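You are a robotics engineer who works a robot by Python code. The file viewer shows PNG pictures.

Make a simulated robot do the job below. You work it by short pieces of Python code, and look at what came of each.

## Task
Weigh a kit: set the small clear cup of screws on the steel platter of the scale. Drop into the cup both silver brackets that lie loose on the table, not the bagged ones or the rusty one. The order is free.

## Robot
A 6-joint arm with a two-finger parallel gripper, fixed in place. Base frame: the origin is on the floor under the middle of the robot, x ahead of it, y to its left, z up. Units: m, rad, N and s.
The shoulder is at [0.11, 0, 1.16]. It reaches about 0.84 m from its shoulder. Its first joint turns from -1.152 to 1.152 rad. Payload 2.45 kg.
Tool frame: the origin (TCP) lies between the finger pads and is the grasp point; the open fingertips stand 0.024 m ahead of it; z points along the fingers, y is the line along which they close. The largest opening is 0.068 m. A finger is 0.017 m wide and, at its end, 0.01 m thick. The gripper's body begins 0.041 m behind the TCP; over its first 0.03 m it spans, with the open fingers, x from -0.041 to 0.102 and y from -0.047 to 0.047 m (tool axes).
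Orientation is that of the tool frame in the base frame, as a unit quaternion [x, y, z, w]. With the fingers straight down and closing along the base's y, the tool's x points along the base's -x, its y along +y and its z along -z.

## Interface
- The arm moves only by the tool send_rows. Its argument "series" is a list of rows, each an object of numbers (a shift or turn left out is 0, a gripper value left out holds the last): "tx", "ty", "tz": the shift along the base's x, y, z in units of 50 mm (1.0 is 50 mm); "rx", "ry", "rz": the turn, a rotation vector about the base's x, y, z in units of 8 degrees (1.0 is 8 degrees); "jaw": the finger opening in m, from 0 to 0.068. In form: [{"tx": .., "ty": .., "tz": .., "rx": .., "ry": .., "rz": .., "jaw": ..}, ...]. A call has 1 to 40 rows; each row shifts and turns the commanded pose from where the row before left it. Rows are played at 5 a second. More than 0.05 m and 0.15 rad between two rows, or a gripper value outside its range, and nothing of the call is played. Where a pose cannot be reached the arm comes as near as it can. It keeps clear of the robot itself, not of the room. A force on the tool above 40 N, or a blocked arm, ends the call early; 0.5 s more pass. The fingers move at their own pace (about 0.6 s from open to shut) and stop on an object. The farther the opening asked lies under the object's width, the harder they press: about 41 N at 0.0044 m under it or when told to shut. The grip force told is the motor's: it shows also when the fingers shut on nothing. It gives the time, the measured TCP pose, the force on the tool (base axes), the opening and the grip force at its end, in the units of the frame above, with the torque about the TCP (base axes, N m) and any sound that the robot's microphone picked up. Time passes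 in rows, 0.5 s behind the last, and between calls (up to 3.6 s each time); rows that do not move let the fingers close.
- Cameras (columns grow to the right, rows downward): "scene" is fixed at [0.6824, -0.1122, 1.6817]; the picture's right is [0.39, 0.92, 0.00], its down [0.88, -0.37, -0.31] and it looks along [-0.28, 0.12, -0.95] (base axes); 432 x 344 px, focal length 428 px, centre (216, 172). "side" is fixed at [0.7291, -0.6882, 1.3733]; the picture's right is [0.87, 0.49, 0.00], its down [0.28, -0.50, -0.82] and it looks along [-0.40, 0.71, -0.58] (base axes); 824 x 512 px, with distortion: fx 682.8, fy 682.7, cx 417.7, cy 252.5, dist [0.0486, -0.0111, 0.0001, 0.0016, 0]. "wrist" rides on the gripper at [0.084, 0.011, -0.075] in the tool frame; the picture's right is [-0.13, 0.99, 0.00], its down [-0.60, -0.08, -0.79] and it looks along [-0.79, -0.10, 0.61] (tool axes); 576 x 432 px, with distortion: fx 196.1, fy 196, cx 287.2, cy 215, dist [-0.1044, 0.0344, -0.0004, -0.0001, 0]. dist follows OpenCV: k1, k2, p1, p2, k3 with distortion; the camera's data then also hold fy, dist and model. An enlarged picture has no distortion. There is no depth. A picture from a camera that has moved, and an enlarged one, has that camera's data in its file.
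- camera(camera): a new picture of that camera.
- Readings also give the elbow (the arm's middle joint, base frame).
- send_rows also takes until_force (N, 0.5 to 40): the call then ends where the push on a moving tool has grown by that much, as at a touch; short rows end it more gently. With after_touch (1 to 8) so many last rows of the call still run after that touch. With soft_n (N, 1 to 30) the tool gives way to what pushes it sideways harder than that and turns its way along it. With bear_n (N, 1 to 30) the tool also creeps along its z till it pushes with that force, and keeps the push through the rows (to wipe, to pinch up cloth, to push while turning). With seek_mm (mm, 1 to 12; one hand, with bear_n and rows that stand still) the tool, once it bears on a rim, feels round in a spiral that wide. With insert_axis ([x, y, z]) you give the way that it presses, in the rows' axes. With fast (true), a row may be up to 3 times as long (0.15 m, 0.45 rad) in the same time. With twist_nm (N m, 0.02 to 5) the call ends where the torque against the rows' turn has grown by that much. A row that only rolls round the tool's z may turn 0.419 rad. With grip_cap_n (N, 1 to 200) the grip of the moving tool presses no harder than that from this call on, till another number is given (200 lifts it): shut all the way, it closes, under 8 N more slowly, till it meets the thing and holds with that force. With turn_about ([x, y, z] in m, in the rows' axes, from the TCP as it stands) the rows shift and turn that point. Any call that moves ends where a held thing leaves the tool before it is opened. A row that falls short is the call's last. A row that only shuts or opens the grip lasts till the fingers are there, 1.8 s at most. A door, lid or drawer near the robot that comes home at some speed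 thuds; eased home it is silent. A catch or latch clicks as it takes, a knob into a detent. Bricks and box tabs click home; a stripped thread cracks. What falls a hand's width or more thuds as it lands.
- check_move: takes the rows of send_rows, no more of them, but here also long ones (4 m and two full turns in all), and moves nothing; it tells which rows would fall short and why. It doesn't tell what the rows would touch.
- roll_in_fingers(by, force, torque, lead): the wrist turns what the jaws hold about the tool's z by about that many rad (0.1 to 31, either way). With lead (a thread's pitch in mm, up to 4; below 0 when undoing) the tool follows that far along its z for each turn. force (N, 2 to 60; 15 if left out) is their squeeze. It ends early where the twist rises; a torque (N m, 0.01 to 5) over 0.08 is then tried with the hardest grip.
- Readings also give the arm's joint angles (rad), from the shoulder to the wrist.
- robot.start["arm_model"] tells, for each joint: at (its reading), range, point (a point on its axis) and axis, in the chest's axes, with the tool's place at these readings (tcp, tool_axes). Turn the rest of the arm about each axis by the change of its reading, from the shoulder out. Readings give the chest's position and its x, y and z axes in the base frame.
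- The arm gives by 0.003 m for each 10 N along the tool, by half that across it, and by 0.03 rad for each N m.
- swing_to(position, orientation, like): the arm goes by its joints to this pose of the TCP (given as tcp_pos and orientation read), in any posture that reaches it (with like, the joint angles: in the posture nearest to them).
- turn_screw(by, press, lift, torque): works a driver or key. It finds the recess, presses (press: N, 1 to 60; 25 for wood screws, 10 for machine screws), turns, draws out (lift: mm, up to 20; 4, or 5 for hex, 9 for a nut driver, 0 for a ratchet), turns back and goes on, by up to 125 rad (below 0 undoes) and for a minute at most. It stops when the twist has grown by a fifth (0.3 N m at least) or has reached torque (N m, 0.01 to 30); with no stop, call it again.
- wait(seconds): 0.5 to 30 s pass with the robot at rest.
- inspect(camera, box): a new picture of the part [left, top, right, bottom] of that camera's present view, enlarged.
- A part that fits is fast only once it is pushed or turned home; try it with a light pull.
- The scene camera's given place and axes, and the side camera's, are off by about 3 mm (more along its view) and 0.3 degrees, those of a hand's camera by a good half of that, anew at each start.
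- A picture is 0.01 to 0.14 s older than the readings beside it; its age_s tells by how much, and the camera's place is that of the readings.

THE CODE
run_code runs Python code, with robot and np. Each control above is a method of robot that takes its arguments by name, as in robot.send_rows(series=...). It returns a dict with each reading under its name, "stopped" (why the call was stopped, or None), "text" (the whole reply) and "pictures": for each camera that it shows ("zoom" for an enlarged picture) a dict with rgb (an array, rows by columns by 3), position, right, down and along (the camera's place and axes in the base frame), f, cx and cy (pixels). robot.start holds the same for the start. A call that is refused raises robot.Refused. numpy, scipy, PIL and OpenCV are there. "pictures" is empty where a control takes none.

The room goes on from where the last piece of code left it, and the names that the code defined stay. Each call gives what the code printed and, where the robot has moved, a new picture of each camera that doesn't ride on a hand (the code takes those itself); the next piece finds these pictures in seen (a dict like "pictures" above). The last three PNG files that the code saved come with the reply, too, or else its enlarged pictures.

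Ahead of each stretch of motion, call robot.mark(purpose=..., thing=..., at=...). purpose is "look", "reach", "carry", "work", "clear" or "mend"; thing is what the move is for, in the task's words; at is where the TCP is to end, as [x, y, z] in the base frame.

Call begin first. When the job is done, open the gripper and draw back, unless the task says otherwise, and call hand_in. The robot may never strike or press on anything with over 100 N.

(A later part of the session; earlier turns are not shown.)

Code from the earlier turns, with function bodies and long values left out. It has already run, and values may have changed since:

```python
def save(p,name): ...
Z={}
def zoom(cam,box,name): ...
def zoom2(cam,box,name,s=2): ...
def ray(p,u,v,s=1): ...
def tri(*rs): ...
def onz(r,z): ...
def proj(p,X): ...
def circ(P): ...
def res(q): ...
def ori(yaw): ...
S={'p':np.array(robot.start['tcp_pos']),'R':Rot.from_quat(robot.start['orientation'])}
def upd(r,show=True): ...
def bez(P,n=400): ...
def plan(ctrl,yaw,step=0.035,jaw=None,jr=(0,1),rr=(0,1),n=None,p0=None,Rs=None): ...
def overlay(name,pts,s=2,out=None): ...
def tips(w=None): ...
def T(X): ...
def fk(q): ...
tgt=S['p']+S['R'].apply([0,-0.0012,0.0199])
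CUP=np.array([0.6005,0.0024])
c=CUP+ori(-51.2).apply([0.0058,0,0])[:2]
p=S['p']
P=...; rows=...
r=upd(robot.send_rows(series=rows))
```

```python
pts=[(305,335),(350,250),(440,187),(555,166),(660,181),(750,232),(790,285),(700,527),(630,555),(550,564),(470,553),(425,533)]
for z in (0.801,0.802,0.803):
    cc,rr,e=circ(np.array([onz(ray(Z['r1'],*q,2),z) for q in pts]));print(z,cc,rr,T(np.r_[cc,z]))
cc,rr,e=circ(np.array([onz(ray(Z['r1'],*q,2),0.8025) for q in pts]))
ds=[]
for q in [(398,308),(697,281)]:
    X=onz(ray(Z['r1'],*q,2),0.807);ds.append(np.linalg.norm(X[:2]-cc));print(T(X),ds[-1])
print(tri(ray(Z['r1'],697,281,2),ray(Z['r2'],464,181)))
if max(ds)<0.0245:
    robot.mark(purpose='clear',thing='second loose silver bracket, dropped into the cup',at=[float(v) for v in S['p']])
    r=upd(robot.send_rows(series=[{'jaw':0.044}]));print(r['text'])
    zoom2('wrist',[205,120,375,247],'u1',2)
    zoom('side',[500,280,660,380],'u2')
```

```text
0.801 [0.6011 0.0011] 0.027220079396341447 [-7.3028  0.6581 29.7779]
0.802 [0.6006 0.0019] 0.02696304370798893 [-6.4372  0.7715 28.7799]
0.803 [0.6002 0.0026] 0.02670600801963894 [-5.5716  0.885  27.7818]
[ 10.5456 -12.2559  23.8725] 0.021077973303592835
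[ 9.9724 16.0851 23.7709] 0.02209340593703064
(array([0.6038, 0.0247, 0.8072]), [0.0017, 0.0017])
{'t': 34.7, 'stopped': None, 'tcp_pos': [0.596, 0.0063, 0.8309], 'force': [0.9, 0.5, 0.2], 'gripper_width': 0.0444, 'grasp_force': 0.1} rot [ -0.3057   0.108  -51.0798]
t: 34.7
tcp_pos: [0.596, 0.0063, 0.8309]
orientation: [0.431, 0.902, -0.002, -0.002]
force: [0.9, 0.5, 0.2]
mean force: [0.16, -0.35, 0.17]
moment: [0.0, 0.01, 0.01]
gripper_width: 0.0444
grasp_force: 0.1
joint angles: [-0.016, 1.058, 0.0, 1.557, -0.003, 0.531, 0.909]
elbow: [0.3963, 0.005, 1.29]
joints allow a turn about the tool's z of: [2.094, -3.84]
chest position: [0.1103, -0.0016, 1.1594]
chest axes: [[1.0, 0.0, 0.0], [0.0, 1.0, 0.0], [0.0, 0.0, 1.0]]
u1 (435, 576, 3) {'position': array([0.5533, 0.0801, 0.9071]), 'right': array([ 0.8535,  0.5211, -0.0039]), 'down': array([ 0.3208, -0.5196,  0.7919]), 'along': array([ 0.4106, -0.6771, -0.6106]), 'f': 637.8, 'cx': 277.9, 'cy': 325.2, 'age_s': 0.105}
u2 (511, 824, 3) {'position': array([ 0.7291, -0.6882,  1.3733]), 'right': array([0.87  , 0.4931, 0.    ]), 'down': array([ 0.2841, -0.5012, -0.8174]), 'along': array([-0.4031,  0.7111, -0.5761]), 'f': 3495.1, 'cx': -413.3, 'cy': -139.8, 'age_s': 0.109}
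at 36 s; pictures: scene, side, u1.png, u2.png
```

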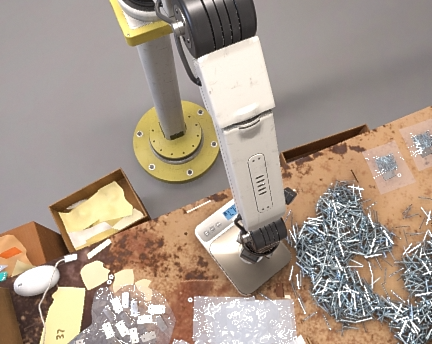

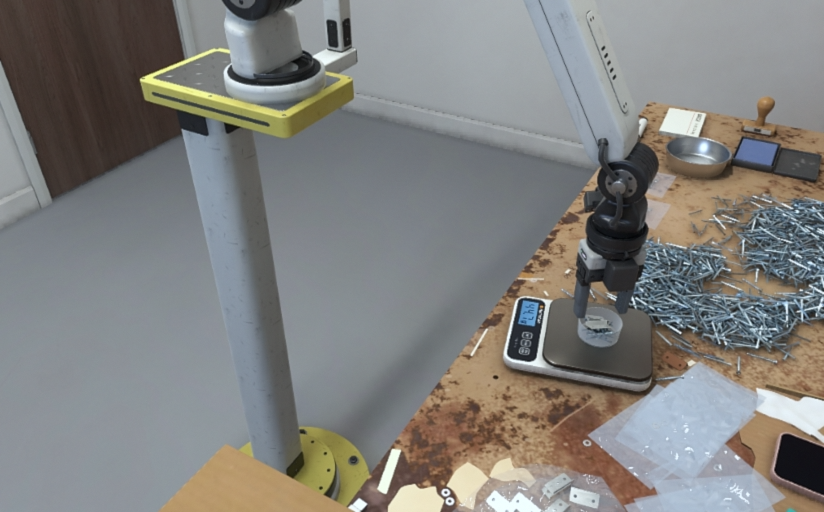

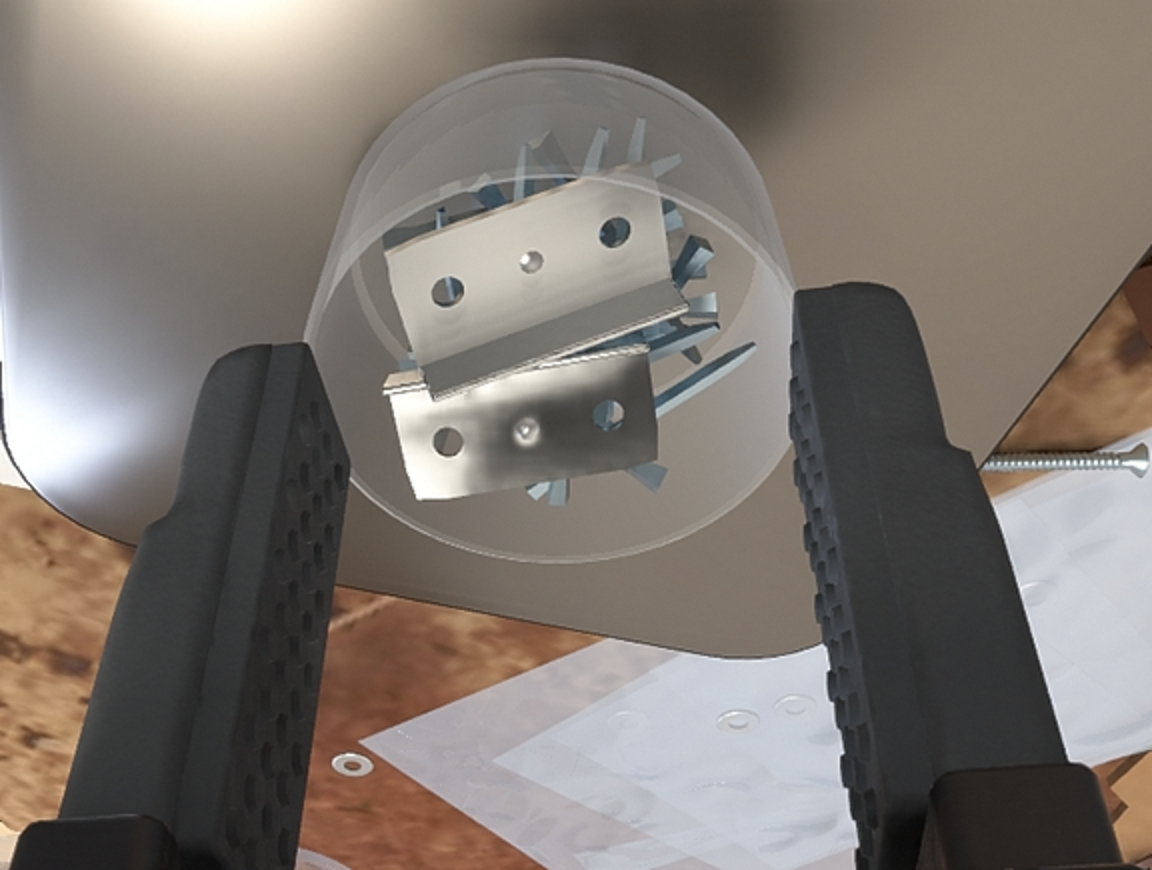

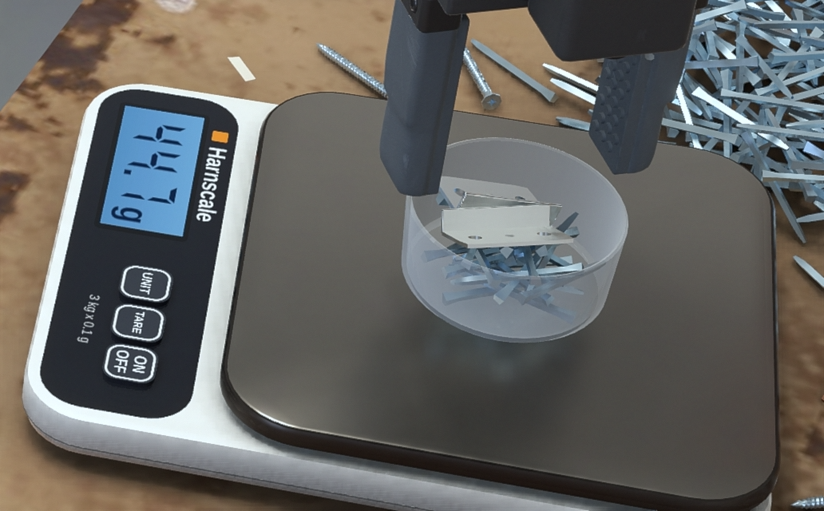

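```python
robot.mark(purpose='clear',thing='cup with the brackets on the scale',at=[0.51,0.006,0.97])
p=S['p']
rows,P=plan([[p[0],p[1],0.92],[0.51,0.006,0.97]],None,step=0.032,jaw=0.068,jr=(0.3,1))
r=upd(robot.send_rows(series=rows))
zoom('side',[500,280,660,380],'v1')
zoom('side',[440,240,680,440],'v2')
p=robot.camera(camera='wrist')['pictures']['wrist'];u=proj(p,np.r_[CUP,0.79])
zoom2('wrist',[int(u[0]-60),int(u[1]-45),int(u[0]+60),int(u[1]+45)],'v3',2)
```

```text
{'t': 37.6, 'stopped': None, 'tcp_pos': [0.5121, 0.0082, 0.9688], 'force': [0.2, -1.0, 0.1], 'gripper_width': 0.0678, 'grasp_force': 0.1} rot [ -0.1528   0.054  -51.0795]
v1 (511, 824, 3) {'position': array([ 0.7291, -0.6882,  1.3733]), 'right': array([0.87  , 0.4931, 0.    ]), 'down': array([ 0.2841, -0.5012, -0.8174]), 'along': array([-0.4031,  0.7111, -0.5761]), 'f': 3495.1, 'cx': -413.3, 'cy': -139.8, 'age_s': 0.114}
v2 (511, 824, 3) {'position': array([ 0.7291, -0.6882,  1.3733]), 'right': array([0.87  , 0.4931, 0.    ]), 'down': array([ 0.2841, -0.5012, -0.8174]), 'along': array([-0.4031,  0.7111, -0.5761]), 'f': 1750.4, 'cx': 50.2, 'cy': 32.0, 'age_s': 0.114}
v3 (435, 576, 3) {'position': array([0.4671, 0.0817, 1.0449]), 'right': array([ 0.8532,  0.5216, -0.0022]), 'down': array([ 0.3197, -0.5196,  0.7923]), 'along': array([ 0.4121, -0.6768, -0.61  ]), 'f': 863.1, 'cx': 43.7, 'cy': 616.5, 'age_s': 0.112}
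at 38 s; pictures: scene, side, v1.png, v2.png, v3.png
```

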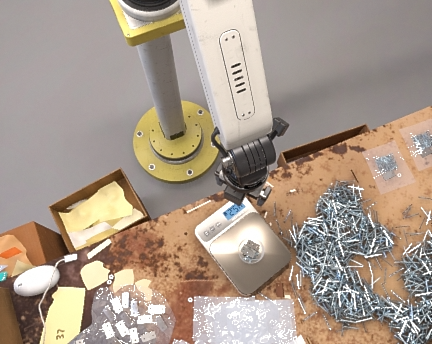

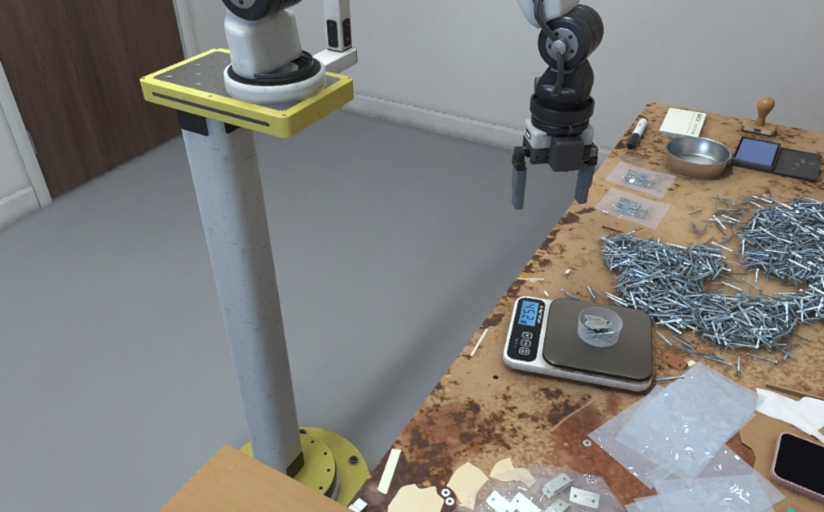

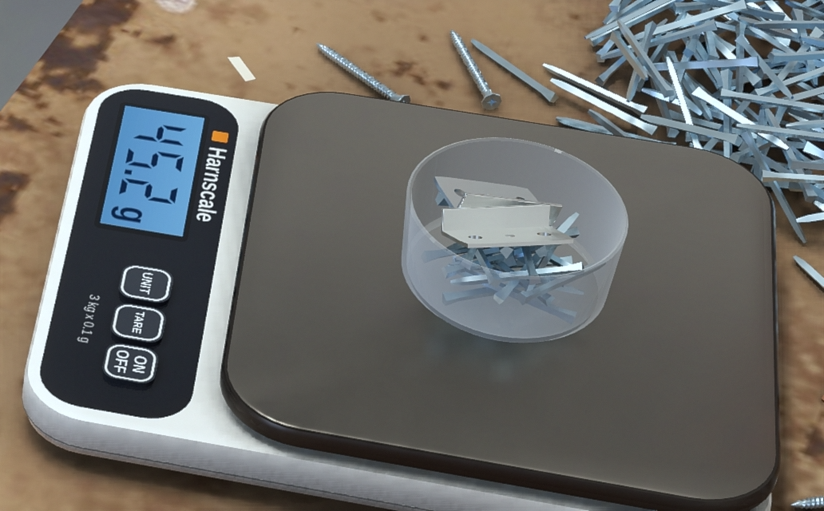

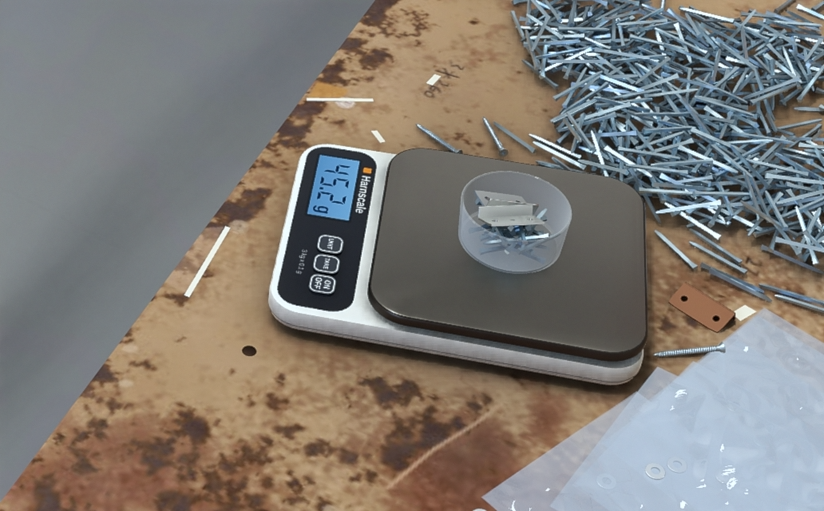

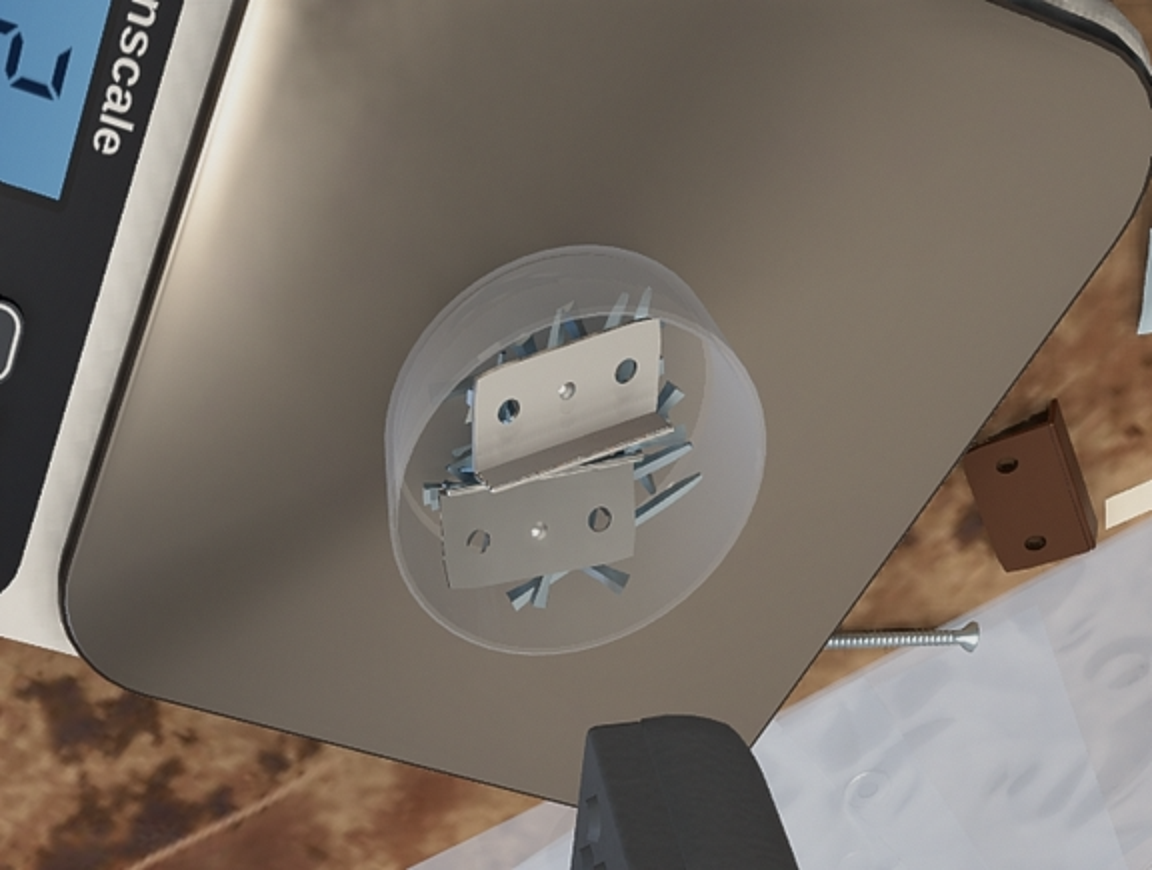

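Request:
hand_in()

```text
Handed in.
```

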